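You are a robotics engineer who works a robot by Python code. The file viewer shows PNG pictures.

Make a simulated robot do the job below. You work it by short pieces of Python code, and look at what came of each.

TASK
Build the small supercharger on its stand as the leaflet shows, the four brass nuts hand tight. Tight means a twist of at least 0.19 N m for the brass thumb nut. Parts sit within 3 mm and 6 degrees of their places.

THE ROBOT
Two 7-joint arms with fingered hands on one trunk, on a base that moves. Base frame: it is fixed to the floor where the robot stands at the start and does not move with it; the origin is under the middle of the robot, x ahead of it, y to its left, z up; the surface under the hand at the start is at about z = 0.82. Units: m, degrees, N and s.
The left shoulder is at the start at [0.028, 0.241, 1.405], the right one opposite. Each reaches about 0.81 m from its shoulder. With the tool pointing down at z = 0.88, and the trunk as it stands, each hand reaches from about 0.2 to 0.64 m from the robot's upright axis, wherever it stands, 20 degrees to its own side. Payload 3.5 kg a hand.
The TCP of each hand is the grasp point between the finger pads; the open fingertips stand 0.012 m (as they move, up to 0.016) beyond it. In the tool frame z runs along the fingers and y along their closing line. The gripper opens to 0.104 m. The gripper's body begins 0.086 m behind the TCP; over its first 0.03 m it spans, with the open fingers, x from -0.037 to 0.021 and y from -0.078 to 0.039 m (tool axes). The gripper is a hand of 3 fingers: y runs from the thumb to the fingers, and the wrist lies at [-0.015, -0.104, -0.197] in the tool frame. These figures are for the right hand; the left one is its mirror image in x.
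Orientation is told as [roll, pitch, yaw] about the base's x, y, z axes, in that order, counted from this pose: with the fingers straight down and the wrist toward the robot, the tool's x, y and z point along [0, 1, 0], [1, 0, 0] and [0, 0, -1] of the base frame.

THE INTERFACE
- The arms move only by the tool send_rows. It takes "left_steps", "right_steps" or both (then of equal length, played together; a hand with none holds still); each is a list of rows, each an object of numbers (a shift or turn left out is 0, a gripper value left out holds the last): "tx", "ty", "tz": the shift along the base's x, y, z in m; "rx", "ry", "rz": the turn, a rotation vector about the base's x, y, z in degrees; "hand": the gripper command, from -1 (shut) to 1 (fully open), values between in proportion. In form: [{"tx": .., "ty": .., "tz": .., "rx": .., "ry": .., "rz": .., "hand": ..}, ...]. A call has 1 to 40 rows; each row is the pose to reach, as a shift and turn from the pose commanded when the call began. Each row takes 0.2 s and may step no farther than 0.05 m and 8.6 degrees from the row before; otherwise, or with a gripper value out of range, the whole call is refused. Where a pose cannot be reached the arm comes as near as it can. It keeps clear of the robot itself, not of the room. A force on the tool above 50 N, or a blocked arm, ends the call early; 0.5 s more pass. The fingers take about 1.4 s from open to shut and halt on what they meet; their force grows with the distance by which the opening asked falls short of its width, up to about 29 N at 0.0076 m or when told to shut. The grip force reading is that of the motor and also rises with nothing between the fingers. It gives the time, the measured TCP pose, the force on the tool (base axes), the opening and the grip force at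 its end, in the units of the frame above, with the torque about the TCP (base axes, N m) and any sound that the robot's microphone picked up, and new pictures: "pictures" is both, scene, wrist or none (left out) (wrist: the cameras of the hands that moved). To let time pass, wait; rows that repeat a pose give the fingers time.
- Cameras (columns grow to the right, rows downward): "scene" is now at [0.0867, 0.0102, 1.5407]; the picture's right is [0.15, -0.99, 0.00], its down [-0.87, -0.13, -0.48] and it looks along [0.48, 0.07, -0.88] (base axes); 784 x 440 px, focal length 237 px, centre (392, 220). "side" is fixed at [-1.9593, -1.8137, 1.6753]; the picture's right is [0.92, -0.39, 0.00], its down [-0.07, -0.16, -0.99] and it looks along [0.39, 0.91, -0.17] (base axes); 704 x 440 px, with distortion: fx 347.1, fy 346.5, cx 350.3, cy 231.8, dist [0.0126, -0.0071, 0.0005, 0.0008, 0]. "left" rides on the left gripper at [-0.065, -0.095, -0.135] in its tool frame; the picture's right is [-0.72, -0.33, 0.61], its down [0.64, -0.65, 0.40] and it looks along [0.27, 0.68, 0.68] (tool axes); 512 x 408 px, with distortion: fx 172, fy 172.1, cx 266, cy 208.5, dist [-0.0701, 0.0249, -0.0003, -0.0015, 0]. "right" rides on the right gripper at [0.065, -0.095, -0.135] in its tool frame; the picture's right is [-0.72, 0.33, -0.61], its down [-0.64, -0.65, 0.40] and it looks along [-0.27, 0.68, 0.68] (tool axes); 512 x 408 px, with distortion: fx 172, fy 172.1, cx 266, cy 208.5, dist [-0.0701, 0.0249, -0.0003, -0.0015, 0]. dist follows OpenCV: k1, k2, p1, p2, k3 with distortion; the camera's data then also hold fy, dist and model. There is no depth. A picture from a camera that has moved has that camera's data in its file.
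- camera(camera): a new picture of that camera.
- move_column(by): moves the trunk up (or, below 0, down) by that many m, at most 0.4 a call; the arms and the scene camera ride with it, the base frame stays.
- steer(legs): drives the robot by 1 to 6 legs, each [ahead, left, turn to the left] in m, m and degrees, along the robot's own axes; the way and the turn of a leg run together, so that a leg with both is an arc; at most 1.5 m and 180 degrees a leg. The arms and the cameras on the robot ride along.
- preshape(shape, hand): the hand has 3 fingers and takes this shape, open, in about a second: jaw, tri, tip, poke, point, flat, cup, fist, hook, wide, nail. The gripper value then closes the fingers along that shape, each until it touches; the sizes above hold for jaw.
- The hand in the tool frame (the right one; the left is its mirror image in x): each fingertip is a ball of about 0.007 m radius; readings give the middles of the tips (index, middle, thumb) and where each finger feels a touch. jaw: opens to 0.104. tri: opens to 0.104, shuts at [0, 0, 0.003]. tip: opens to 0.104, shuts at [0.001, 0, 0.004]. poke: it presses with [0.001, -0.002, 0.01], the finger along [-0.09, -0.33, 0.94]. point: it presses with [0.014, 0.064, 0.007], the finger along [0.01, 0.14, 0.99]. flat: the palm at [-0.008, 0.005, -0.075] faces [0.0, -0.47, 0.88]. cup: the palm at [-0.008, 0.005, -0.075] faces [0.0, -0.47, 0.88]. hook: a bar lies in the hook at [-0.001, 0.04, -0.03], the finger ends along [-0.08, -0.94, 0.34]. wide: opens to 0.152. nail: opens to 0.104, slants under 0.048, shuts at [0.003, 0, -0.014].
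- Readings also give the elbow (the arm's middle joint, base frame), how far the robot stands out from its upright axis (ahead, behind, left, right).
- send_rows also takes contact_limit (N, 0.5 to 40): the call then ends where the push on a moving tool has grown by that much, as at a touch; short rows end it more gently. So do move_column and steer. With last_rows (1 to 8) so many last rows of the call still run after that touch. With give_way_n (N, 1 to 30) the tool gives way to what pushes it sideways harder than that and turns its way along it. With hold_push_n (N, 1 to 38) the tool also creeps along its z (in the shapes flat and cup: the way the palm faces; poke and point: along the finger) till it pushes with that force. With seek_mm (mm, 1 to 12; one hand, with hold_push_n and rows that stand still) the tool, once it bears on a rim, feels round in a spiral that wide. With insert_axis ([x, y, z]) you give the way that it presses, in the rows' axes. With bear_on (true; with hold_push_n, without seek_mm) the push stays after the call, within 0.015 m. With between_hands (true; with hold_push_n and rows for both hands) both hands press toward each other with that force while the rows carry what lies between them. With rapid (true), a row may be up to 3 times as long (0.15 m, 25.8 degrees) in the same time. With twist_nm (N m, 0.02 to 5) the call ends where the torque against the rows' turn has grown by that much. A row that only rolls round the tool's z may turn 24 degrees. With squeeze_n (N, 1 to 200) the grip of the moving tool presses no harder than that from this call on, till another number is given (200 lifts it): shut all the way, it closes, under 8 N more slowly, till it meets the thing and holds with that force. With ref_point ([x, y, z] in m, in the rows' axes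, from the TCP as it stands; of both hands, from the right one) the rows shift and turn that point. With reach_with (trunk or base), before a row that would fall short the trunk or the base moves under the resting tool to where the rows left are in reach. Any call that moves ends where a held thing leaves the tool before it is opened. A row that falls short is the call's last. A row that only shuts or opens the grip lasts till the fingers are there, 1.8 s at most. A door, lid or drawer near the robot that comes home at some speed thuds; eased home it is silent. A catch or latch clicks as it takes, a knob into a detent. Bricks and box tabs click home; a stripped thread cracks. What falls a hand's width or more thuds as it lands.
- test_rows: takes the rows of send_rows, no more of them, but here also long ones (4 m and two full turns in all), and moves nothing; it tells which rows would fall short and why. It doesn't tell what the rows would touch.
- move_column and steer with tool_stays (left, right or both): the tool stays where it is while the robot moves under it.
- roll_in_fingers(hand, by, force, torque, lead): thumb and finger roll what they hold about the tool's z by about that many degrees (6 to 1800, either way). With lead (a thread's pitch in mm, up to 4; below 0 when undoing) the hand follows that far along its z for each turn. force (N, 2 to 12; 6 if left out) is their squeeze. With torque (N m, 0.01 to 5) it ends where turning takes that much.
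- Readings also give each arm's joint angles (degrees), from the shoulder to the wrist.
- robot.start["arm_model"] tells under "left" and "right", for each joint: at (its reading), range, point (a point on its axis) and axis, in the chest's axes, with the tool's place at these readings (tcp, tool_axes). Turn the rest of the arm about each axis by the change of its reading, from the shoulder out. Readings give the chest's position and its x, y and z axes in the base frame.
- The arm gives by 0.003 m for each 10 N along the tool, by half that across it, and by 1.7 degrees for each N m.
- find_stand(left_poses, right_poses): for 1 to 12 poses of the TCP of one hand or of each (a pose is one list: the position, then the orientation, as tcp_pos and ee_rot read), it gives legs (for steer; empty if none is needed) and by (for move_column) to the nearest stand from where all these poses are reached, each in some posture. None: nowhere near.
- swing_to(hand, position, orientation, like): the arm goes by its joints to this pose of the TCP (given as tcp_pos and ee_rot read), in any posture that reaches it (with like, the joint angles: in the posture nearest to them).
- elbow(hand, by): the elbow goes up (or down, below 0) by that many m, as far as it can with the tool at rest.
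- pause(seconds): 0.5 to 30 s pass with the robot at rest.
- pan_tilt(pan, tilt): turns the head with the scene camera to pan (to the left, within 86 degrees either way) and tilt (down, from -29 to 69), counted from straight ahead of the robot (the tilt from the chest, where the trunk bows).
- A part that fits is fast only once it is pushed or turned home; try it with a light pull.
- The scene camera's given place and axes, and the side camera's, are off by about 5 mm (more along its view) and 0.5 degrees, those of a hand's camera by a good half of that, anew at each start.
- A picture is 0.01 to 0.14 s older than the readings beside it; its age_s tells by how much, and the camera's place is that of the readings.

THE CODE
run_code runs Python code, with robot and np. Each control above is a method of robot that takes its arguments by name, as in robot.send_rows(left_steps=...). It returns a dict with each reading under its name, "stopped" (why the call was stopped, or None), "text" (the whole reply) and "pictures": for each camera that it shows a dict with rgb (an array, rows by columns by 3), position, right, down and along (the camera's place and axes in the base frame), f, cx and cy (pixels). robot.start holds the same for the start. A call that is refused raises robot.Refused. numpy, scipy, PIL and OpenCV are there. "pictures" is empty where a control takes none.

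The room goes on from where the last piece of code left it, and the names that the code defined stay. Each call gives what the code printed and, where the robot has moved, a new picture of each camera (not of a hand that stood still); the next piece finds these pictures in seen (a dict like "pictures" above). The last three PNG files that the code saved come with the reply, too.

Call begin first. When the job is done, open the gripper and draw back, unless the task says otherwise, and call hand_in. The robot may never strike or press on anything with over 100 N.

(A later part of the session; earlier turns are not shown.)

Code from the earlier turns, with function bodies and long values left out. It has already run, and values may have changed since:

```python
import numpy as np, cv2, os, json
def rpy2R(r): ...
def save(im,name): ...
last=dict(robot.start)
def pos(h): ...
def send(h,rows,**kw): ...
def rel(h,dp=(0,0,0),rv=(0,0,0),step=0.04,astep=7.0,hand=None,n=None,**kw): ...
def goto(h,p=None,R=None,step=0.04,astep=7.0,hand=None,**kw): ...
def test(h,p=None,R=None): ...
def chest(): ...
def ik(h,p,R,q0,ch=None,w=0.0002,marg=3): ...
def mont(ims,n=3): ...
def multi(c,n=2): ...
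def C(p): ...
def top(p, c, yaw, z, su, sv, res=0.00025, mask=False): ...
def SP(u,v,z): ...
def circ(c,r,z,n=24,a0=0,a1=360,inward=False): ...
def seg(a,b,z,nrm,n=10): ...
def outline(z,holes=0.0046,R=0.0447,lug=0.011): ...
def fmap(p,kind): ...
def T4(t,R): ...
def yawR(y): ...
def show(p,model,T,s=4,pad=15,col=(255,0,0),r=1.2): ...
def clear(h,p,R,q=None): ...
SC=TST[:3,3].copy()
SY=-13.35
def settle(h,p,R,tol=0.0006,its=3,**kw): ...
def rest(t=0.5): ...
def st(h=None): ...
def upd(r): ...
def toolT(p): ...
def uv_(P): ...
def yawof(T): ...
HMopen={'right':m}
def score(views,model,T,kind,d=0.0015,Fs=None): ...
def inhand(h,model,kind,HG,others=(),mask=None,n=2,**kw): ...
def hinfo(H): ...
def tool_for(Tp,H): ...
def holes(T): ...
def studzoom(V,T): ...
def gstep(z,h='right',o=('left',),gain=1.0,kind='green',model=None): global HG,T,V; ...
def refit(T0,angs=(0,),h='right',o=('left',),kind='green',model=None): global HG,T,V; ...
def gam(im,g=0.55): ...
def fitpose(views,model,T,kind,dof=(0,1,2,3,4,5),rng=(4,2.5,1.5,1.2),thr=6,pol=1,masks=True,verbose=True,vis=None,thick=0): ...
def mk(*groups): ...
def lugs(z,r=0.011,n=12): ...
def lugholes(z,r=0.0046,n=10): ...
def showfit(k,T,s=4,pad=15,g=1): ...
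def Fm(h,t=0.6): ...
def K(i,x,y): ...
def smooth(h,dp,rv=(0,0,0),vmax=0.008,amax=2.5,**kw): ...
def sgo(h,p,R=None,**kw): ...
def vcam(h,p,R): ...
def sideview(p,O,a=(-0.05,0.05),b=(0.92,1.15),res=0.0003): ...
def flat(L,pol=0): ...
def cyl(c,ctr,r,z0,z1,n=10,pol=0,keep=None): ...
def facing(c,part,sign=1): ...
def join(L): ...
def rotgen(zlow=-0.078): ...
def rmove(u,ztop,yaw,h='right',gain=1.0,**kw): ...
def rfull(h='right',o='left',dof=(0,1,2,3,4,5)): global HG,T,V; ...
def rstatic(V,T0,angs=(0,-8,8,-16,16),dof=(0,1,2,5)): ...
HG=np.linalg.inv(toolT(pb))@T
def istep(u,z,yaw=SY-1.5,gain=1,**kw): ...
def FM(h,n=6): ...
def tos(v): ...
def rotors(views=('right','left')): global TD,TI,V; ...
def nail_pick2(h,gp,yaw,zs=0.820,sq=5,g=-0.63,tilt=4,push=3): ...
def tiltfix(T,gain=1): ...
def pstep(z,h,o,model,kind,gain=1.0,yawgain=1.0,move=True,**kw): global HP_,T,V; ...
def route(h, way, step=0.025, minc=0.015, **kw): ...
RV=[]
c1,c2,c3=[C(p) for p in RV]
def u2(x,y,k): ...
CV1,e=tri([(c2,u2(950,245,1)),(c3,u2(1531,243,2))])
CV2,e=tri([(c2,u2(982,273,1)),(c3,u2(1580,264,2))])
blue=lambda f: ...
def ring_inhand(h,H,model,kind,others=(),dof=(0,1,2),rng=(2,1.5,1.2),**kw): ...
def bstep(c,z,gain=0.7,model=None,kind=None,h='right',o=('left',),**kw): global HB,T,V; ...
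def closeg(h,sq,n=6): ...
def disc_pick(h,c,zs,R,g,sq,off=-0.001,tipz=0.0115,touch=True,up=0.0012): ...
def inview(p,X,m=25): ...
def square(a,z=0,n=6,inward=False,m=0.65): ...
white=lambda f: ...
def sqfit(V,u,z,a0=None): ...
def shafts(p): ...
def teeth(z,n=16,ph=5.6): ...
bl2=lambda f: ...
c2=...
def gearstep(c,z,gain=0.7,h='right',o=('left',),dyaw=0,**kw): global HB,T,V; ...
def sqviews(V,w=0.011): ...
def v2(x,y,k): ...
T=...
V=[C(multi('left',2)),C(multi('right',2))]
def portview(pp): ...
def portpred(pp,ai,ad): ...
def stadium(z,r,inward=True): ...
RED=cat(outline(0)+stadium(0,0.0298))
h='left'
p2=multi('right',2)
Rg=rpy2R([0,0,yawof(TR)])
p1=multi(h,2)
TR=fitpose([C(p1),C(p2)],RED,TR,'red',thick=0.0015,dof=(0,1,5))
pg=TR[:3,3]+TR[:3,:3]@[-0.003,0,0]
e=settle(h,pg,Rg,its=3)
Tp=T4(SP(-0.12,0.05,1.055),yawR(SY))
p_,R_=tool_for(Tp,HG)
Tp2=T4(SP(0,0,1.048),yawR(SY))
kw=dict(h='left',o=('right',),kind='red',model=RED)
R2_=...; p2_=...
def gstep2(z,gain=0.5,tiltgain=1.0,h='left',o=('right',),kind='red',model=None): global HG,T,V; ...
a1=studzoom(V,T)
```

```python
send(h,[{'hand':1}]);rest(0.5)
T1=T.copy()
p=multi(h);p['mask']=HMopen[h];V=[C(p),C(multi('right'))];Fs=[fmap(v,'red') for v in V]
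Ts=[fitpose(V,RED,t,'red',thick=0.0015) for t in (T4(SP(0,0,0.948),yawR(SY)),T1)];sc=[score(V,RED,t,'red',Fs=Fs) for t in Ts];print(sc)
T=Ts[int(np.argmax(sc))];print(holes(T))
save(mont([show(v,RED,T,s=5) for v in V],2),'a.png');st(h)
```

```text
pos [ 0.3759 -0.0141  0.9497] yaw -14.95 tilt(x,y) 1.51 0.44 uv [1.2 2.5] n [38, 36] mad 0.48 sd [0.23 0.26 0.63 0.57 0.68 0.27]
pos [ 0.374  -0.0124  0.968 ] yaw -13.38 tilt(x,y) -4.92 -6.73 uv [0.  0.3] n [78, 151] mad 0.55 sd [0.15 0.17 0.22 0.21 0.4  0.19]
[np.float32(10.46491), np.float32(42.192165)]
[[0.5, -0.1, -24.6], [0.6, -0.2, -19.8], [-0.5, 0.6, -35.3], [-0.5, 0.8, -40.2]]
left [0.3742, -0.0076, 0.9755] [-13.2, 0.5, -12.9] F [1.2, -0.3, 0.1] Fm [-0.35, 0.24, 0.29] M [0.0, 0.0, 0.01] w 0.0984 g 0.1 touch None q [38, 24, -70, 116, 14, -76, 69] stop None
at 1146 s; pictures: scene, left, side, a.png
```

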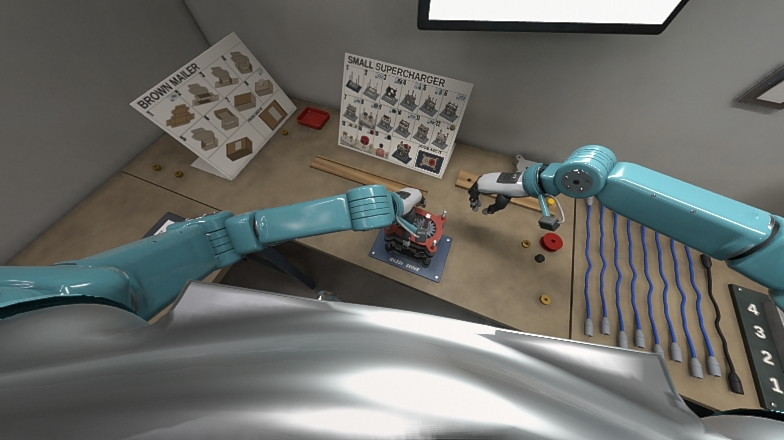

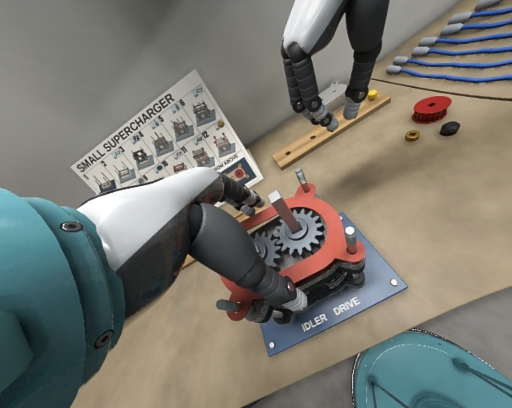

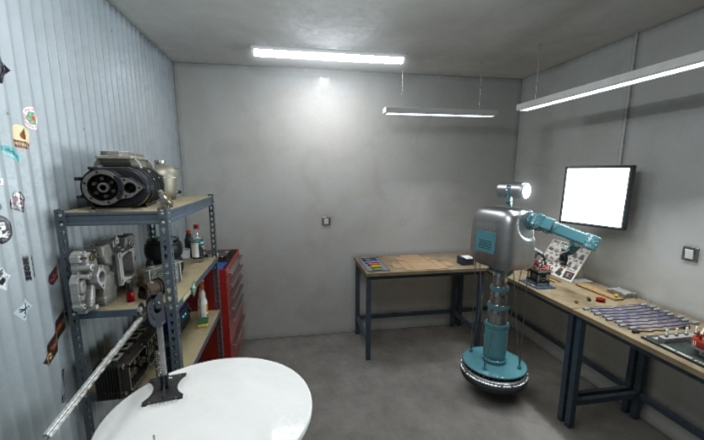

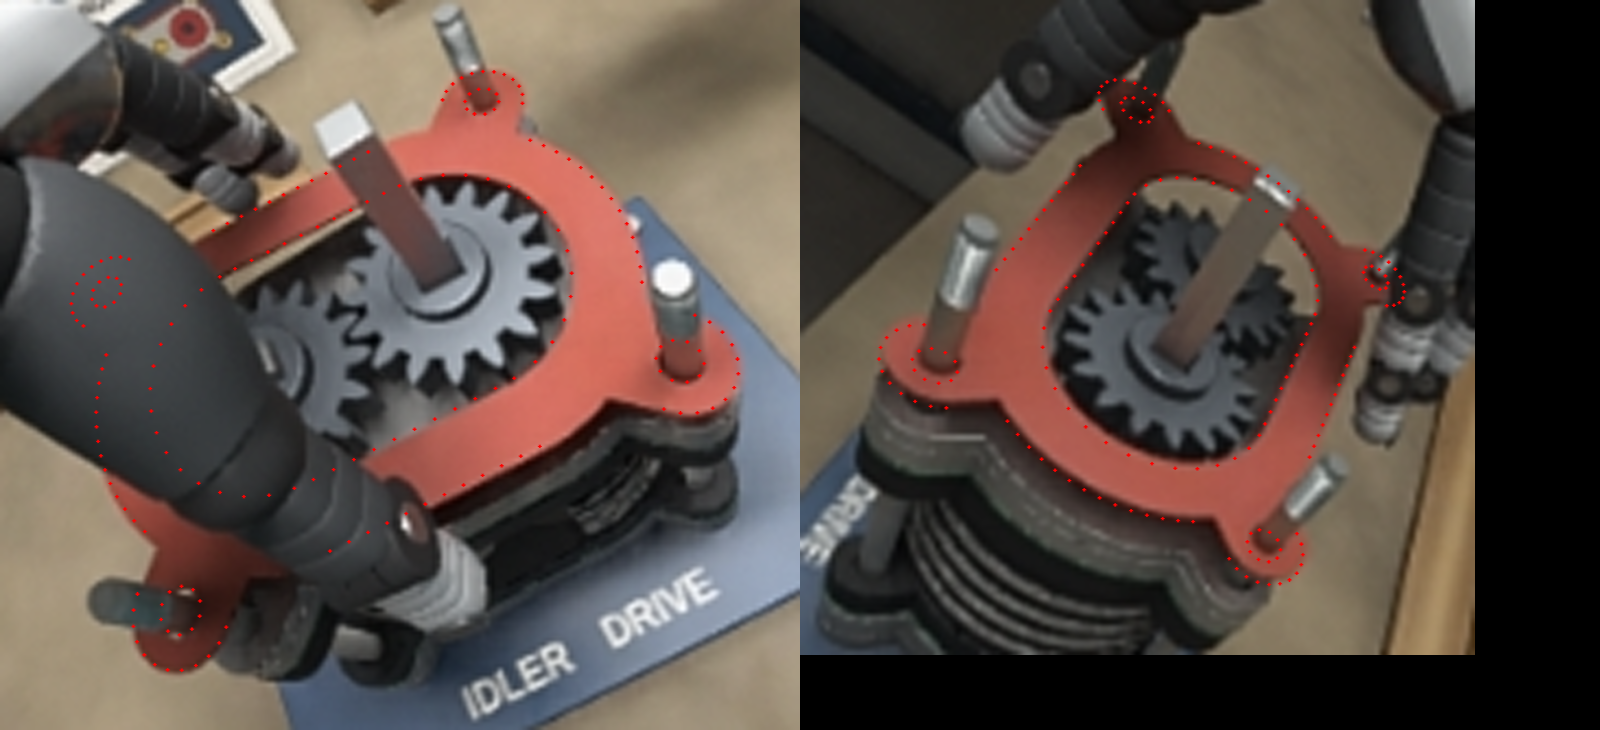

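```python
rel(h,[0,0.012,0.06],step=0.012,contact_limit=4)
route(h,[(SP(-0.10,0.01,1.05),[0,0,-50]),(SP(-0.085,0.005,1.03),[0,0,-97])],minc=0.0)
upd(robot.preshape(shape='poke',hand='left'));st(h);print(last['left_fingertips'],last['left_elbow'])
Rp=rpy2R([0,0,-97]);PK=np.array([-0.001,-0.002,0.01])
tp=SP(-0.0625,0.008,0.9765)
goto(h,tp+[0,0,0.02]-Rp@PK,Rp,step=0.015);settle(h,tp+[0,0,0.006]-Rp@PK,Rp,tol=0.001,its=2,step=0.008)
pa=multi(h,1);pb=multi('right',1)
rel(h,[0,0,-0.014],step=0.003,contact_limit=4);st(h)
p=multi(h);V=[C(p),C(multi('right'))];Fs=[fmap(v,'red') for v in V]
Ts=[fitpose(V,RED,t,'red',thick=0.0015) for t in (T4(SP(0,0,0.948),yawR(SY)),T4(SP(0,0,0.962),yawR(SY)),T)];sc=[score(V,RED,t,'red',Fs=Fs) for t in Ts];print(sc)
T=Ts[int(np.argmax(sc))];print(holes(T))
save(mont([show(v,RED,T,s=5) for v in V],2),'a.png')
```

```text
worst (0.047, 'studs', 0, array([0.398, 0.069, 1.03 ]))
left [0.4002, 0.0684, 1.0293] [0.1, -0.3, -96.6] F [-0.2, -0.3, 0.0] Fm None M [0.01, -0.02, -0.03] w 0.0 g 0.1 touch None q [60, 36, -70, 100, 89, -65, -43] stop None
[[-0.0019, 0.0037, 0.0041], [0.0094, -0.0038, -0.042], [-0.0127, 0.0011, -0.0371]] [0.2599, 0.3949, 1.2224]
left [0.3959, 0.0463, 0.9795] [0.0, 0.1, -96.9] F [-0.1, 0.4, -0.4] Fm None M [-0.03, 0.0, 0.0] w 0.0 g 0.0 touch None q [57, 31, -74, 94, 85, -60, -45] stop None
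pos [ 0.3743 -0.0123  0.9467] yaw -13.00 tilt(x,y) -0.25 0.08 uv [-0.2  0.6] n [63, 131] mad 0.39 sd [0.11 0.18 0.17 0.24 0.31 0.18]
pos [ 0.3726 -0.0136  0.9538] yaw -14.18 tilt(x,y) -2.27 4.04 uv [ 1.4 -0.8] n [43, 73] mad 0.50 sd [0.26 0.3  0.39 0.35 0.49 0.27]
pos [ 0.3737 -0.0124  0.9649] yaw -13.25 tilt(x,y) -8.93 -8.72 uv [0.1 0. ] n [33, 44] mad 0.44 sd [0.21 0.38 0.39 0.38 0.61 0.3 ]
[np.float32(37.399113), np.float32(20.585135), np.float32(11.719855)]
[[0.1, 0.2, -51.5], [-0.4, 0.2, -51.1], [-0.5, 0.9, -51.0], [0.1, 0.9, -51.4]]
at 1157 s; pictures: scene, left, side, a.png
```

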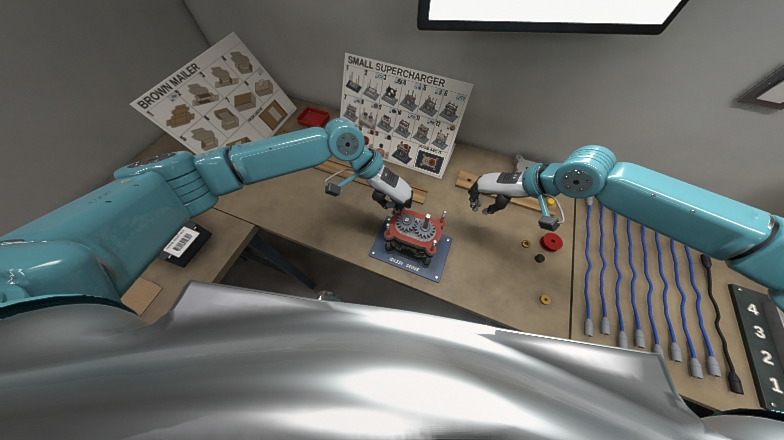

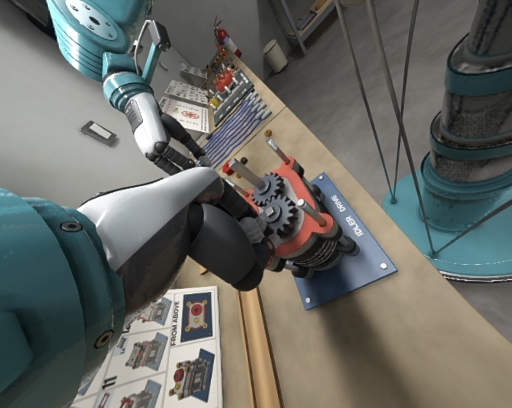

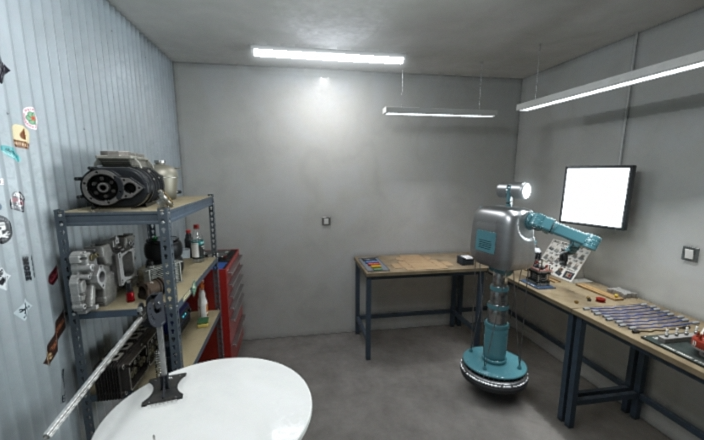

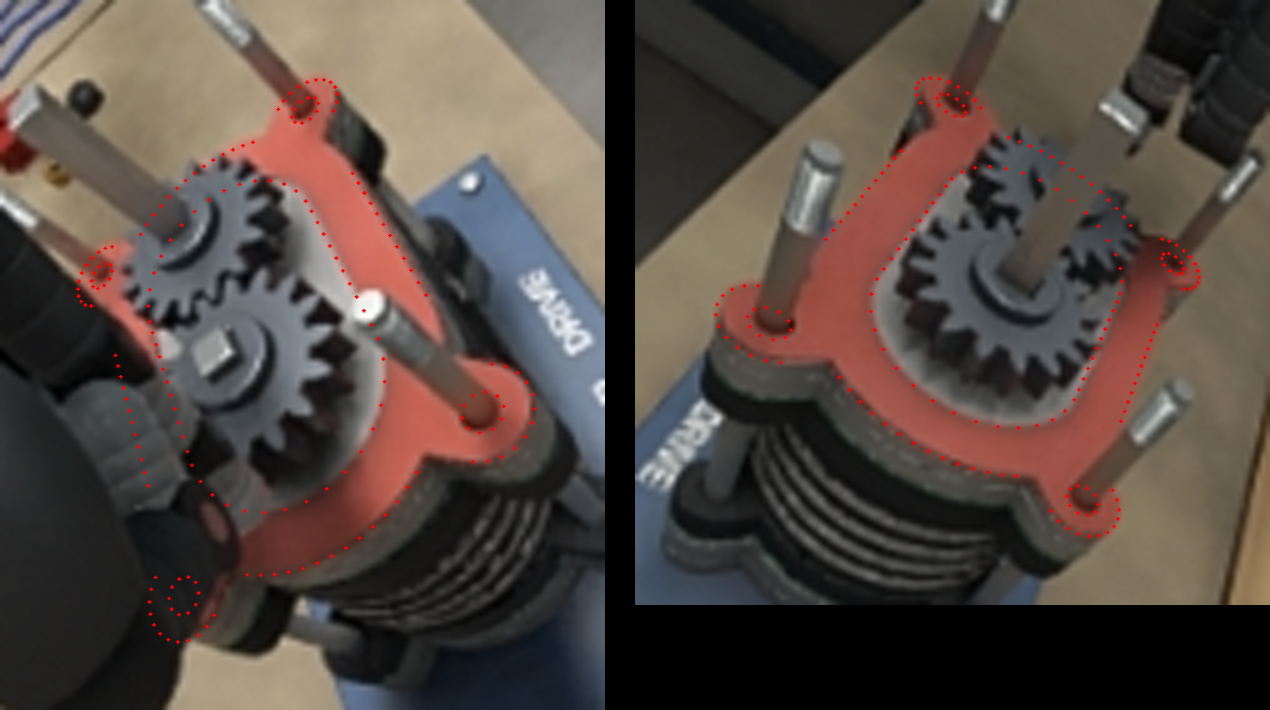

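```python
rel(h,[0,0,0.05],step=0.012)
route(h,[(np.array([0.52,0.26,1.0]),[0,0,-60])],minc=0.0)
upd(robot.preshape(shape='jaw',hand='left'));send(h,[{'hand':-0.85}])
h='right'
route(h,[(np.array([0.56,-0.36,0.95]),[0,0,-13])])
upd(robot.move_column(by=-0.21,tool_stays='both'));st();print(last['chest position'],last['right_elbow'],last['left_elbow'])
CVV=[]
for p_,r_ in (([0.67,-0.37,0.92],[0,0,-13]),([0.68,-0.47,0.92],[0,0,20])):
    print(test(h,p_,r_)[:60])
    if route(h,[(np.array(p_),r_)]): CVV.append(multi(h,3))
st(h)
CVM=mk((outline(0),0,0),([circ((0.024,0),0.0075,0,16,inward=True),circ((-0.024,0),0.005,0,12,inward=True)],0,1))
V=[C(p) for p in CVV]+[c2,c3]
T0=T4(np.r_[(CV1[:2]+CV2[:2])/2,0.853],yawR(-14+180))
TCV=fitpose(V,CVM,T0,'gray',dof=(0,1,2,5),thr=3)
save(mont([showfit(k,TCV) for k in range(4)],2),'a.png')
save(mont([gam(top(v,TCV[:3,3],SY,0.82,0.12,0.11,0.0003),0.7) for v in V[:2]],2),'b.png')
```

```text
worst (0.039, 'studs', 0, array([0.411, 0.073, 1.027]))
worst (0.092, 'studs', 2, array([ 0.441, -0.19 ,  0.994]))
left [0.5203, 0.2599, 1.0014] [-0.1, -0.2, -59.8] F [0.4, 0.5, 0.0] Fm None M [-0.01, -0.02, 0.0] w 0.0077 g 0.0 touch None q [82, 60, -54, 100, 98, -76, -23] stop None
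right [0.5587, -0.3607, 0.9498] [0.2, -0.2, -13.1] F [0.7, 0.4, -0.2] Fm None M [0.01, 0.0, 0.01] w 0.0062 g 0.0 touch None q [73, 65, -55, 109, 53, -80, 52] stop None
[0.065, 0.0, 1.1453] [0.2262, -0.5052, 1.0843] [0.2515, 0.493, 1.1012]
every row is in reach
right fingertips at the last pose, as 
worst (0.057, 'wall', 2, array([ 0.67, -0.37,  0.92]))
every row is in reach
right fingertips at the last pose, as 
worst (0.028, 'wall', 2, array([ 0.68, -0.47,  0.92]))
right [0.6791, -0.4697, 0.9188] [-0.1, -0.2, 20.1] F [0.2, 0.1, 0.3] Fm None M [0.0, 0.02, 0.02] w 0.0062 g 0.1 touch None q [86, 41, -48, 32, 79, -66, -39] stop None
Traceback (most recent call last):
  File "code171", line 15, in <module>
    TCV=fitpose(V,CVM,T0,'gray',dof=(0,1,2,5),thr=3)
  File "code53", line 5, in fitpose
    P0_,N0=model[:2];T=T.copy();dof=list(dof);Fs=[fmap(p,kind) for p in views]
                                                  ~~~~^^^^^^^^
  File "code27", line 24, in fmap
    f=p['rgb'].astype(np.float32)
      ~^^^^^^^
TypeError: tuple indices must be integers or slices, not str
at 1175 s; pictures: scene, right, left, side
```

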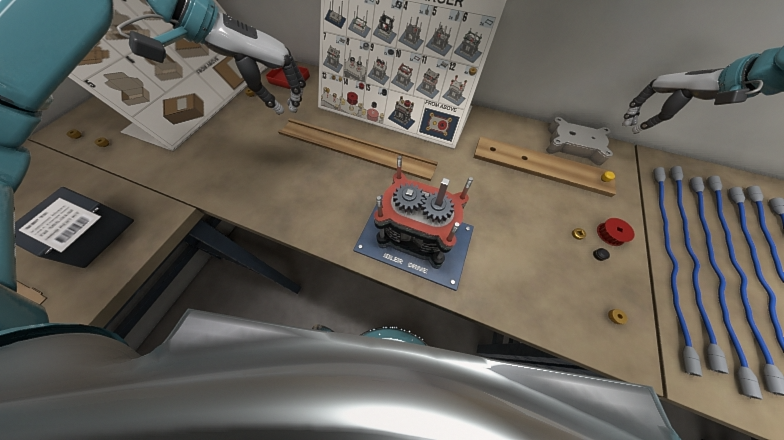

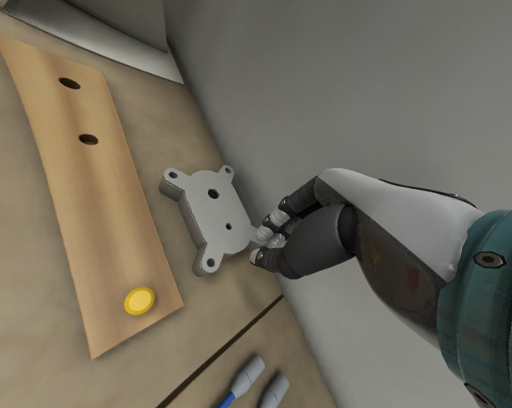

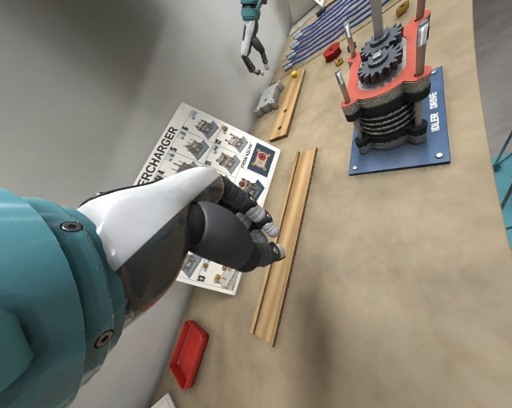

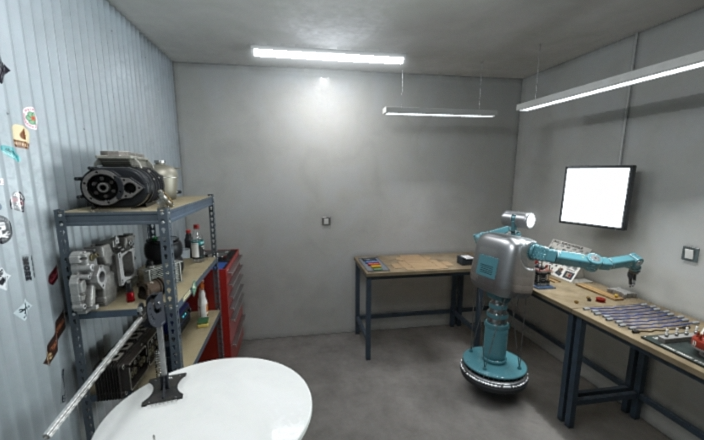

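```python
V=[C(p) for p in CVV+RV[1:]]
TCV=fitpose(V,CVM,T0,'gray',dof=(0,1,2,5),thr=3)
TCV=fitpose(V,CVM,TCV,'gray',dof=(0,1,2,5),thr=3,rng=(2,1.5,1.2))
save(mont([showfit(k,TCV) for k in range(4)],2),'a.png')
ims=[]
for v in V[:2]+V[3:]:
    im=gam(top(v,TCV[:3,3],SY,0.82,0.16,0.11,0.0005),0.7).copy()
    for vv in np.arange(0.46,0.52,0.01):
        y=int((uv_(TCV[:3,3])[1]+0.11-vv)/0.0005);cv2.line(im,(0,y),(25,y),(255,255,0),1);cv2.line(im,(615,y),(640,y),(255,255,0),1);cv2.putText(im,'%.2f'%vv,(27,y+4),0,0.4,(255,255,0),1)
    ims.append(im)
save(mont(ims,3),'b.png')
```

```text
pos [ 0.7075 -0.4068  0.8538] yaw 168.74 tilt(x,y) 0.00 0.00 uv [306.8 415.8] n [56, 102, 73, 123] mad 0.34 sd [0.14 0.07 0.21 0.07]
pos [ 0.7075 -0.4068  0.8538] yaw 168.73 tilt(x,y) 0.00 0.00 uv [306.8 415.8] n [56, 102, 74, 123] mad 0.35 sd [0.14 0.07 0.22 0.07]
at 1175 s; pictures: a.png, b.png
```

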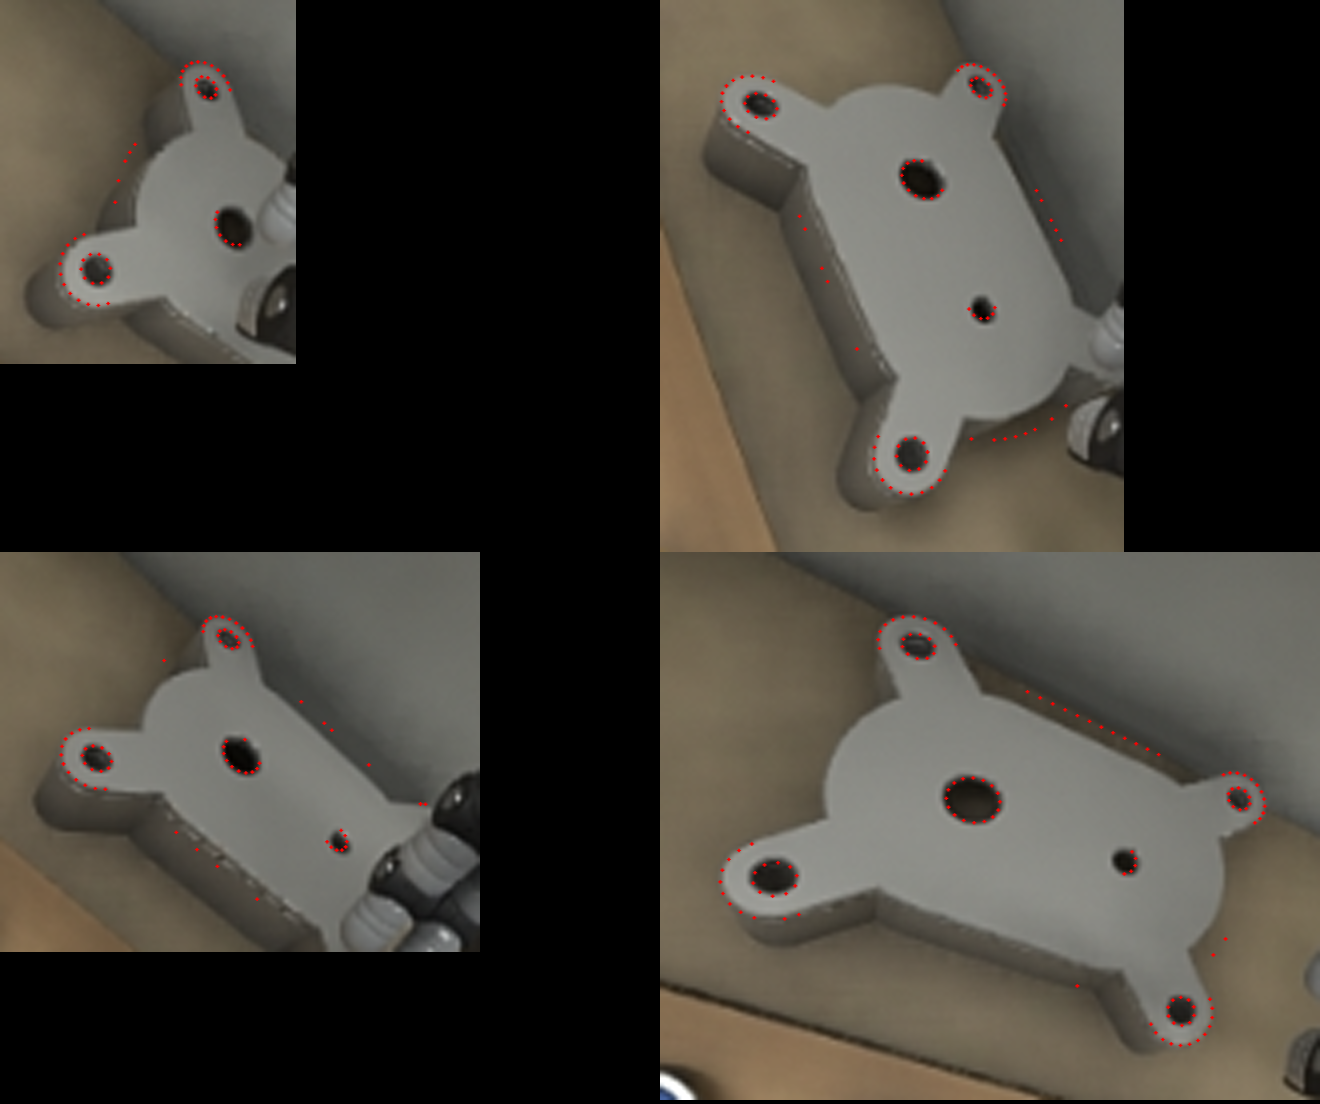

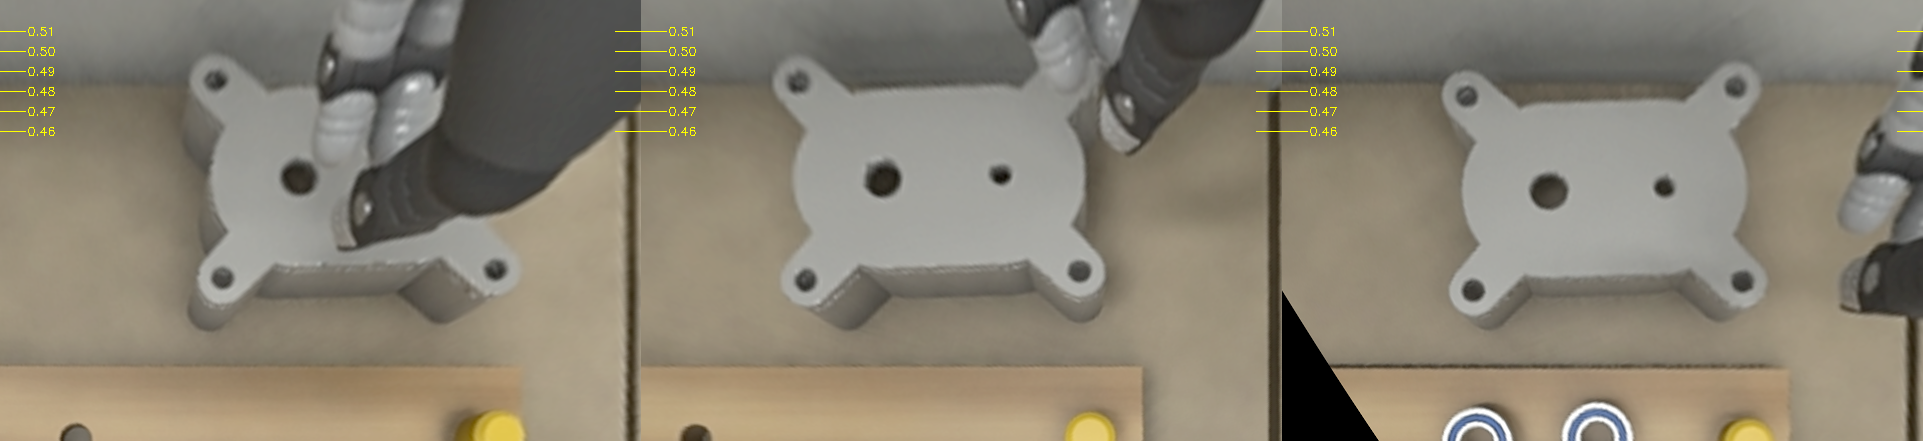

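```python
def cvout(z,R=0.037):
    L=[]
    for s in(1,-1):
        L.append(seg((-0.022,s*R),(0.022,s*R),z,(0,s),12));L.append(circ((s*0.024,0),R,z,12,90-90*s-28,90-90*s+28))
    return L+lugs(z)
for R_ in (0.036,0.037,0.038):
    CVM=mk((cvout(0,R_),0,0),(lugholes(0),0,1),([circ((0.024,0),0.0075,0,16,inward=True),circ((-0.0245,0),0.0045,0,12,inward=True)],0,1))
    T=fitpose(V,CVM,TCV,'gray',dof=(0,1,2,5),thr=3,rng=(2,1.5,1.2))
CVM=mk((cvout(0,0.037),0,0),(lugholes(0),0,1),([circ((0.024,0),0.0075,0,16,inward=True),circ((-0.0245,0),0.0045,0,12,inward=True)],0,1))
print(test(h,np.r_[TCV[:2,3],0.838],[0,0,-11.3])[:100])
ch=chest()
for cz,cx in ((1.145,0.065),(1.25,0.035),(1.35,0.015)):
  for P in ([0.45,-0.25,0.84],[0.5,-0.27,0.84]):
    q0=np.array([73,65,-55,109,53,-80,52.]);out=[]
    for ys in ((-11,-45,-75,-100),(-11,30,60,90,110)):
        q=q0.copy()
        for y in ys:
            q,e=ik('right',np.array(P),[0,0,y],q,ch=(np.array([cx,0,cz]),ch[1]));out.append((y,q.round().astype(int).tolist(),round(e,3)))
    print(cz,P);[print('   ',o,clear('right',P,[0,0,o[0]],np.array(o[1],float))['studs']) for o in out if o[0] in(-75,-100,90,110)]
```

```text
pos [ 0.7075 -0.4068  0.8537] yaw 168.73 tilt(x,y) 0.00 0.00 uv [306.8 415.8] n [63, 94, 80, 129] mad 0.36 sd [0.15 0.07 0.23 0.07]
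pos [ 0.7071 -0.4068  0.8543] yaw 168.80 tilt(x,y) 0.00 0.00 uv [306.8 415.5] n [65, 130, 101, 158] mad 0.45 sd [0.17 0.09 0.26 0.09]
pos [ 0.7076 -0.4069  0.8536] yaw 168.67 tilt(x,y) 0.00 0.00 uv [306.8 415.9] n [66, 133, 102, 160] mad 0.31 sd [0.12 0.05 0.18 0.06]
every row is in reach
right fingertips at the last pose, as now bent (base frame): [[0.72, -0.404, 0
1.145 [0.45, -0.25, 0.84]
    (-75, [92, 40, -101, 117, 60, -112, 152], np.float64(0.0)) (0.026, 8)
    (-100, [95, 36, -103, 105, 76, -112, 169], np.float64(0.007)) (0.034, 8)
    (90, [61, 61, -58, 102, 103, -69, -61], np.float64(0.0)) (0.124, 2)
    (110, [65, 55, -59, 93, 107, -83, -79], np.float64(0.0)) (0.121, 2)
1.145 [0.5, -0.27, 0.84]
    (-75, [85, 41, -91, 106, 52, -112, 138], np.float64(0.0)) (0.058, 8)
    (-100, [93, 34, -99, 94, 71, -112, 160], np.float64(0.0)) (0.08, 8)
    (90, [65, 54, -57, 86, 104, -76, -68], np.float64(0.0)) (0.164, 2)
    (110, [70, 47, -59, 76, 106, -90, -87], np.float64(0.0)) (0.159, 2)
1.25 [0.45, -0.25, 0.84]
    (-75, [59, 34, -76, 99, 29, -112, 133], np.float64(0.0)) (0.026, 8)
    (-100, [71, 29, -87, 87, 52, -112, 159], np.float64(0.0)) (0.034, 8)
    (90, [59, 51, -67, 82, 103, -62, -75], np.float64(0.0)) (0.124, 2)
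    (110, [63, 45, -69, 72, 105, -76, -94], np.float64(0.0)) (0.121, 2)
1.25 [0.5, -0.27, 0.84]
    (-75, [52, 28, -58, 87, 16, -110, 115], np.float64(0.0)) (0.058, 8)
    (-100, [66, 25, -74, 73, 39, -112, 143], np.float64(0.0)) (0.08, 8)
    (90, [63, 43, -66, 64, 106, -69, -85], np.float64(0.0)) (0.164, 2)
    (110, [69, 35, -68, 49, 105, -83, -105], np.float64(0.0)) (0.159, 2)
1.35 [0.45, -0.25, 0.84]
    (-75, [41, 20, -56, 76, 4, -98, 118], np.float64(0.0)) (0.026, 8)
    (-100, [44, 11, -47, 61, 4, -106, 131], np.float64(0.0)) (0.034, 8)
    (90, [63, 38, -86, 54, 121, -53, -97], np.float64(0.0)) (0.124, 2)
    (110, [66, 28, -87, 37, 121, -70, -117], np.float64(0.0)) (0.121, 2)
1.35 [0.5, -0.27, 0.84]
    (-75, [46, 16, -52, 61, 3, -91, 111], np.float64(0.0)) (0.058, 8)
    (-100, [54, 6, -46, 39, 4, -94, 126], np.float64(0.0)) (0.078, 13)
    (90, [66, 18, -78, 11, 122, -70, -116], np.float64(0.003)) (0.164, 2)
    (110, [68, 17, -79, 11, 115, -76, -129], np.float64(0.021)) (0.159, 2)
at 1175 s; pictures: scene, side
```

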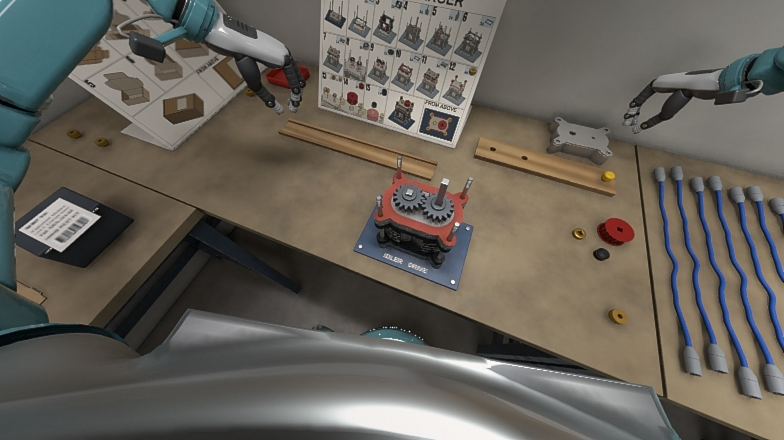

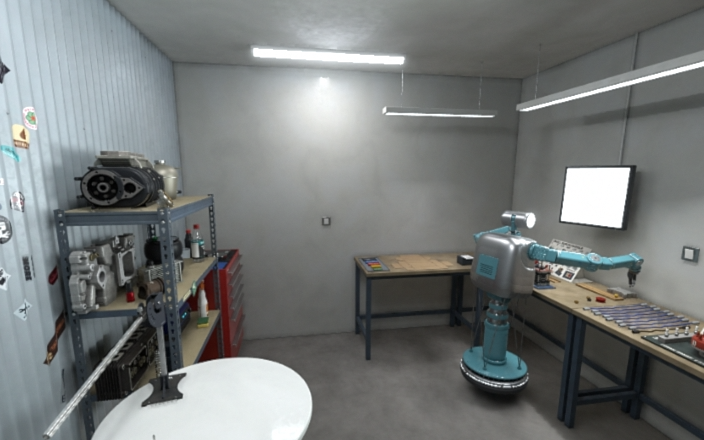

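```python
CVM=mk((cvout(0,0.0378),0,0),(lugholes(0),0,1),([circ((0.024,0),0.0075,0,16,inward=True),circ((-0.0245,0),0.0045,0,12,inward=True)],0,1))
TCV=T4([0.7075,-0.4068,0.8537],yawR(168.7))
def cover_pick(h,TC,yaw,g=0.75,dy=-0.003,depth=0.013,sq=20):
    R=rpy2R([0,0,yaw]);pg=TC[:3,3]+R[:,1]*dy+R[:,0]*0.001*(1 if h=='right' else -1);pg[2]=TC[2,3]-depth+0.0035
    if not route(h,[(pg+[0,0,0.05]-R[:,1]*0.004,R)],minc=-0.01): return None
    send(h,[{'hand':g}]);print(last[h+'_fingertips'])
    settle(h,pg+[0,0,0.027],R,tol=0.001,its=3,step=0.008,contact_limit=4)
    if last['stopped']: st(h);return None
    rel(h,[0,0,-0.026],step=0.004,contact_limit=4);st(h)
    if last['stopped']: return None
    e=settle(h,pg,R,its=2,tol=0.001);print(e[0],Fm(h,0.5))
    p=multi(h,2)
    return p if closeg(h,sq) else None
route(h,[(np.array([0.68,-0.41,0.91]),[0,0,-11.3])])
p0=cover_pick(h,TCV,-11.3)
if p0 is not None:
    rel(h,[-0.004,0.001,0.012],step=0.004);print(FM(h,2));st(h)
    HP_,T,V=inhand(h,CVM,'gray',np.linalg.inv(toolT(p0))@TCV,mask=HMopen[h],thr=3);print(HP_[:3,3],np.degrees(np.arccos(T[2,2])))
    save(showfit(0,T),'a.png')
```

```text
worst (0.032, 'wall', 2, array([ 0.679, -0.45 ,  0.916]))
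worst (0.02, 'wall', 2, array([ 0.701, -0.404,  0.894]))
[[0.0061, 0.053, 0.0037], [-0.011, 0.052, 0.0036], [0.0, -0.053, 0.0036]]
right [0.7031, -0.4061, 0.8456] [0.0, 0.1, -11.5] F [0.6, -0.6, 0.0] Fm None M [0.0, -0.01, 0.0] w 0.0938 g 0.2 touch None q [77, 40, -59, 53, 52, -56, 24] stop None
[-0.0001 -0.0005  0.0015] [-0.13  0.08 -0.22]
right [0.7036, -0.4045, 0.845] [0.0, 0.1, -10.9] F [0.8, 0.1, 0.1] Fm [-0.09, -0.05, -0.02] M [-0.01, 0.06, 0.02] w 0.0728 g 19.8 touch [[0.006, 0.0399, 0.0052], [-0.0104, 0.0395, 0.0038], [-0.0002, -0.0348, 0.0026]] q [77, 39, -59, 52, 53, -56, 23] stop None
[[0.0058, 0.0448, 0.0056], [-0.011, 0.0448, 0.004], [-0.0008, -0.04, 0.0033]]
(array([ 0.06,  0.  , -5.09]), array([ 0.015,  0.025, -0.02 ]))
right [0.7004, -0.4039, 0.8572] [0.0, 0.0, -11.0] F [1.0, 0.3, -4.9] Fm [0.0, 0.16, -5.04] M [0.03, 0.02, -0.02] w 0.072 g 19.7 touch [[0.006, 0.0396, 0.0054], [-0.0108, 0.0392, 0.0036], [0.0003, -0.0348, 0.0034]] q [77, 41, -59, 56, 53, -58, 25] stop None
pos [ 0.7027 -0.406   0.8657] yaw 168.39 tilt(x,y) -0.13 -0.56 uv [307. 411.] n [96] mad 0.23 sd [0.11 0.08 0.13 0.22 0.16 0.06]
[-0.0018  0.0026 -0.0085] 0.5726760778835233
at 1189 s; pictures: scene, right, side, a.png
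```

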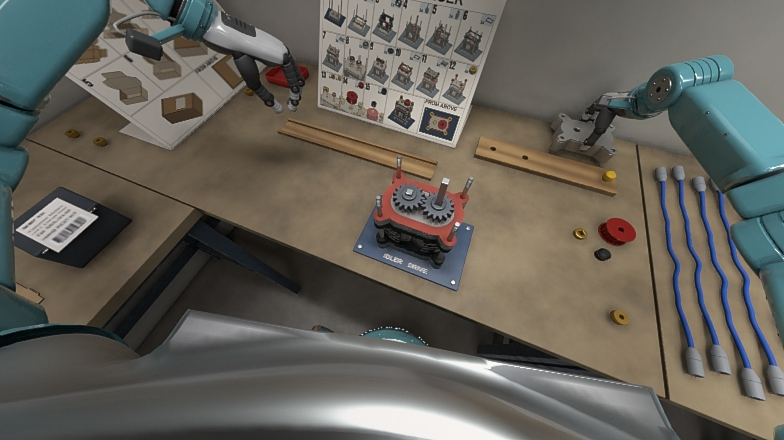

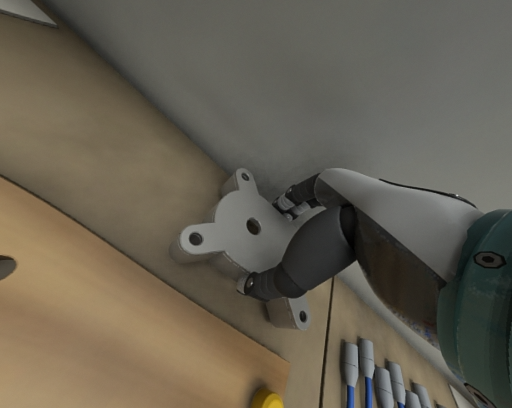

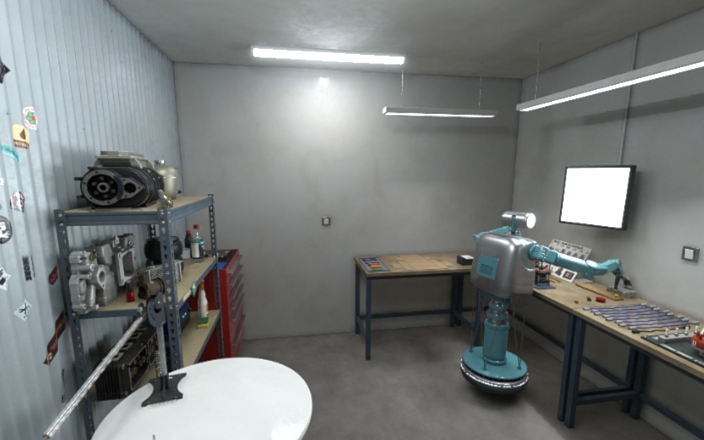

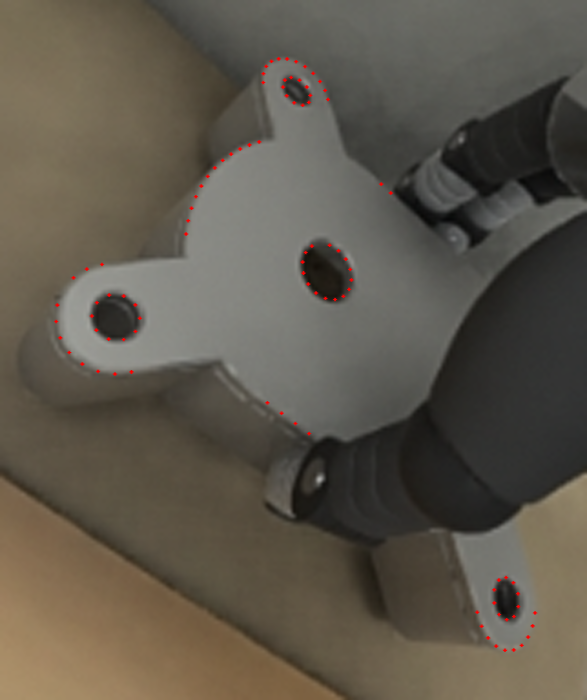

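```python
smooth(h,[-0.008,0.002,0.036],vmax=0.008)
sgo(h,[0.52,-0.27,0.893],[0,0,20],vmax=0.015);st(h)
upd(robot.move_column(by=0.08,tool_stays='both'));st(h)
print(test(h,[0.48,-0.245,0.85],[0,0,120])[:200])
sgo(h,[0.48,-0.245,0.875],[0,0,120],vmax=0.01,amax=4);st(h)
if np.linalg.norm(pos(h)-[0.48,-0.245,0.875])<0.006 and last['right_width']>0.06:
    rel(h,[0,0,-0.022],step=0.006);rel(h,[0,0,-0.012],step=0.002,contact_limit=4);st(h)
    HP_,T,V=inhand(h,CVM,'gray',HP_,mask=HMopen[h],thr=3);TCV=T.copy()
    if T[2,3]<0.857:
        send(h,[{'hand':0.85}]);rel(h,[0,0,0.04],step=0.012);st(h)
```

```text
right [0.5211, -0.2698, 0.893] [0.0, 0.1, 19.8] F [0.0, -0.1, -4.8] Fm None M [0.01, 0.02, 0.0] w 0.0719 g 20.2 touch [[0.0064, 0.0401, 0.0042], [-0.0113, 0.0393, 0.0035], [0.0004, -0.0349, 0.0023]] q [67, 65, -59, 117, 60, -63, 31] stop None
right [0.5198, -0.27, 0.8925] [0.0, 0.1, 19.9] F [0.0, 0.8, -5.0] Fm None M [0.03, 0.0, -0.01] w 0.0719 g 19.5 touch [[0.0061, 0.0395, 0.0053], [-0.0104, 0.0401, 0.0033], [0.0002, -0.0347, 0.0023]] q [58, 60, -66, 106, 52, -52, 29] stop None
every row is in reach
right fingertips at the last pose, as now bent (base frame): [[0.452, -0.209, 0.846], [0.467, -0.2, 0.847], [0.5, -0.279, 0.848]]
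right [0.481, -0.2448, 0.8753] [-0.1, -0.3, 119.8] F [-0.2, -0.2, -4.9] Fm None M [-0.01, 0.02, -0.01] w 0.0713 g 20.3 touch [[0.0055, 0.0399, 0.0054], [-0.0116, 0.0395, 0.0043], [0.0001, -0.0351, 0.0027]] q [67, 40, -67, 67, 106, -89, -99] stop None
>> stopped in row 5 (right hand): the force on the tool changed by as much as was asked; the commanded pose now lies on the row's line, as far along as the tool got
STOPPED: stopped in row 5 (right hand): the force on the tool changed by as much as was asked; the commanded pose now lies on the row's line, as far along as the tool got
right [0.4809, -0.2434, 0.8473] [-0.2, -0.3, 119.8] F [-1.1, -0.5, -2.4] Fm None M [0.01, -0.01, -0.02] w 0.0713 g 20.1 touch [[0.0057, 0.0406, 0.0036], [-0.0113, 0.0403, 0.0049], [0.0004, -0.0353, 0.0027]] q [65, 38, -67, 64, 104, -88, -102] stop stopped in row 5 (right hand): the force on the tool changed by as much as was asked; the commanded pose now lies on the row's line, as far along as the tool got
pos [ 0.4815 -0.2397  0.8535] yaw -60.16 tilt(x,y) -0.13 -0.09 uv [196.3 157.4] n [97] mad 0.21 sd [0.06 0.14 0.13 0.28 0.1  0.08]
right [0.4787, -0.2431, 0.888] [-0.2, -0.3, 119.8] F [0.6, 0.0, 0.0] Fm None M [0.01, -0.01, 0.0] w 0.0952 g 0.1 touch None q [67, 41, -65, 69, 105, -90, -97] stop None
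at 1209 s; pictures: scene, right, side
```

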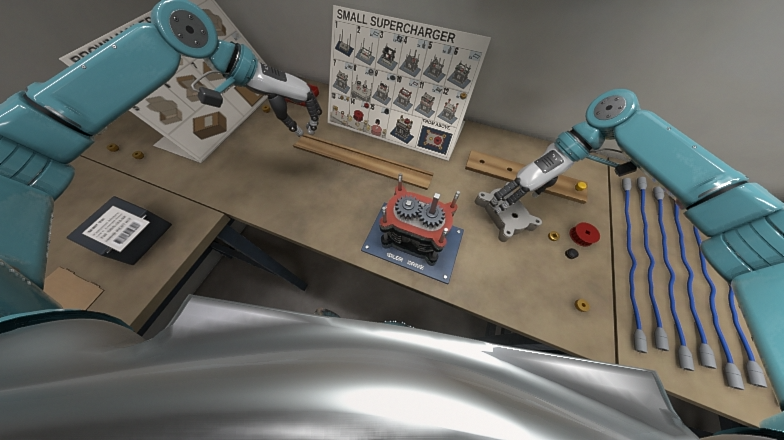

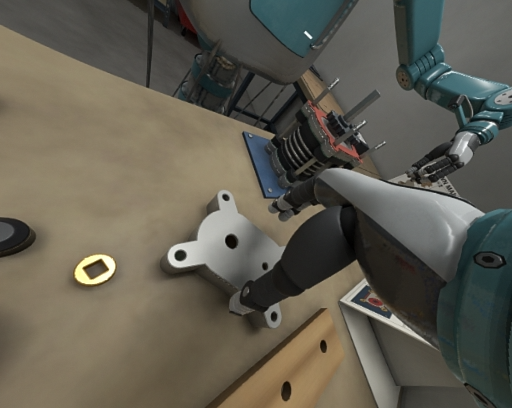

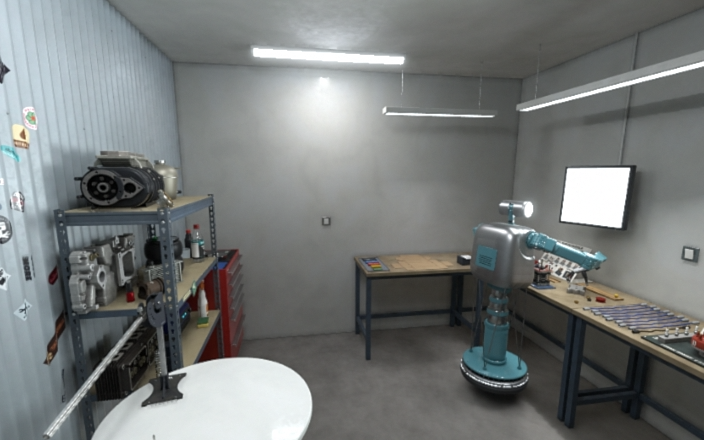

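```python
P=np.r_[TCV[:2,3],0.895]
route(h,[(P,[0,0,60]),(P,[0,0,0])]);st(h)
upd(robot.move_column(by=0.10,tool_stays='both'));st(h)
route(h,[(P,[0,0,-30])]);pa=multi(h,2);pa['mask']=HMopen[h]
route(h,[(P,[0,0,-60.2])],minc=0.01);st(h);pb=multi(h,2);pb['mask']=HMopen[h]
TCV=fitpose([C(pa),C(pb)],CVM,T4(np.r_[TCV[:2,3],0.8537],yawR(yawof(TCV))),'gray',dof=(0,1,5),thr=3)
p0=cover_pick(h,TCV,yawof(TCV),g=0.8,dy=0,depth=0.016)
if p0 is not None:
    rel(h,[0,0,0.012],step=0.004);print(FM(h,2));st(h)
    HP_,T,V=inhand(h,CVM,'gray',np.linalg.inv(toolT(p0))@TCV,mask=HMopen[h],thr=3);print(hinfo(HP_))
    save(showfit(0,T),'a.png')
```

```text
worst (0.079, 'studs', 9, array([ 0.481, -0.24 ,  0.895]))
right [0.4819, -0.2396, 0.8957] [0.2, 0.1, 0.0] F [0.2, -0.1, 0.0] Fm None M [0.0, 0.0, 0.0] w 0.0952 g 0.1 touch None q [50, 55, -61, 119, 32, -73, 61] stop None
right [0.4821, -0.239, 0.8954] [-0.1, 0.1, 0.2] F [-0.3, -0.2, 0.4] Fm None M [0.03, 0.03, -0.01] w 0.0952 g 0.0 touch None q [42, 48, -68, 102, 22, -58, 62] stop None
worst (0.045, 'studs', 9, array([ 0.481, -0.24 ,  0.895]))
worst (0.049, 'studs', 9, array([ 0.482, -0.24 ,  0.895]))
right [0.4817, -0.2391, 0.8944] [0.1, -0.2, -60.1] F [1.0, 0.1, 0.0] Fm None M [-0.02, 0.02, 0.02] w 0.0952 g 0.0 touch None q [39, 26, -57, 90, 8, -102, 105] stop None
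pos [ 0.4807 -0.2416  0.8537] yaw -59.99 tilt(x,y) 0.00 0.00 uv [198.3 157. ] n [109, 111] mad 0.33 sd [0.09 0.07 0.08]
worst (0.059, 'studs', 8, array([ 0.48 , -0.238,  0.891]))
[[0.0053, 0.0507, 0.0048], [-0.0106, 0.0544, 0.0037], [0.0001, -0.0549, 0.0028]]
right [0.4824, -0.2402, 0.8432] [-0.3, 0.0, -60.1] F [0.3, -0.2, 0.3] Fm None M [-0.01, 0.02, 0.0] w 0.0962 g 0.0 touch None q [38, 24, -60, 81, 6, -94, 107] stop None
[ 0.0018  0.     -0.0001] [ 0.2   0.19 -0.41]
right [0.4826, -0.2407, 0.8416] [0.1, -0.1, -60.3] F [0.5, -2.0, 0.1] Fm [0.5, -0.49, 0.22] M [0.02, -0.02, -0.04] w 0.0716 g 19.2 touch [[0.0066, 0.0365, 0.0039], [-0.0108, 0.0372, 0.0039], [0.0003, -0.0378, 0.0024]] q [37, 24, -60, 81, 6, -94, 107] stop None
[[0.0063, 0.0409, 0.004], [-0.0106, 0.0415, 0.0045], [-0.0005, -0.0421, 0.0034]]
(array([-0.2  ,  0.08 , -4.695]), array([-0.015,  0.   ,  0.   ]))
right [0.482, -0.2401, 0.8538] [0.1, 0.0, -60.3] F [-0.1, 0.0, -4.6] Fm [-0.17, -0.01, -4.55] M [-0.01, -0.01, 0.03] w 0.0716 g 19.9 touch [[0.0059, 0.0369, 0.0039], [-0.011, 0.037, 0.0037], [0.0001, -0.0388, 0.0035]] q [38, 25, -59, 83, 6, -96, 107] stop None
pos [ 0.4811 -0.2405  0.8663] yaw -59.92 tilt(x,y) 0.80 0.07 uv [197.2 157.1] n [88] mad 0.23 sd [0.07 0.12 0.14 0.29 0.11 0.07]
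inhand t [ -0.9  -0.7 -12.7] rot [ 0.32 -0.86 -0.38]
at 1229 s; pictures: scene, right, side, a.png
```

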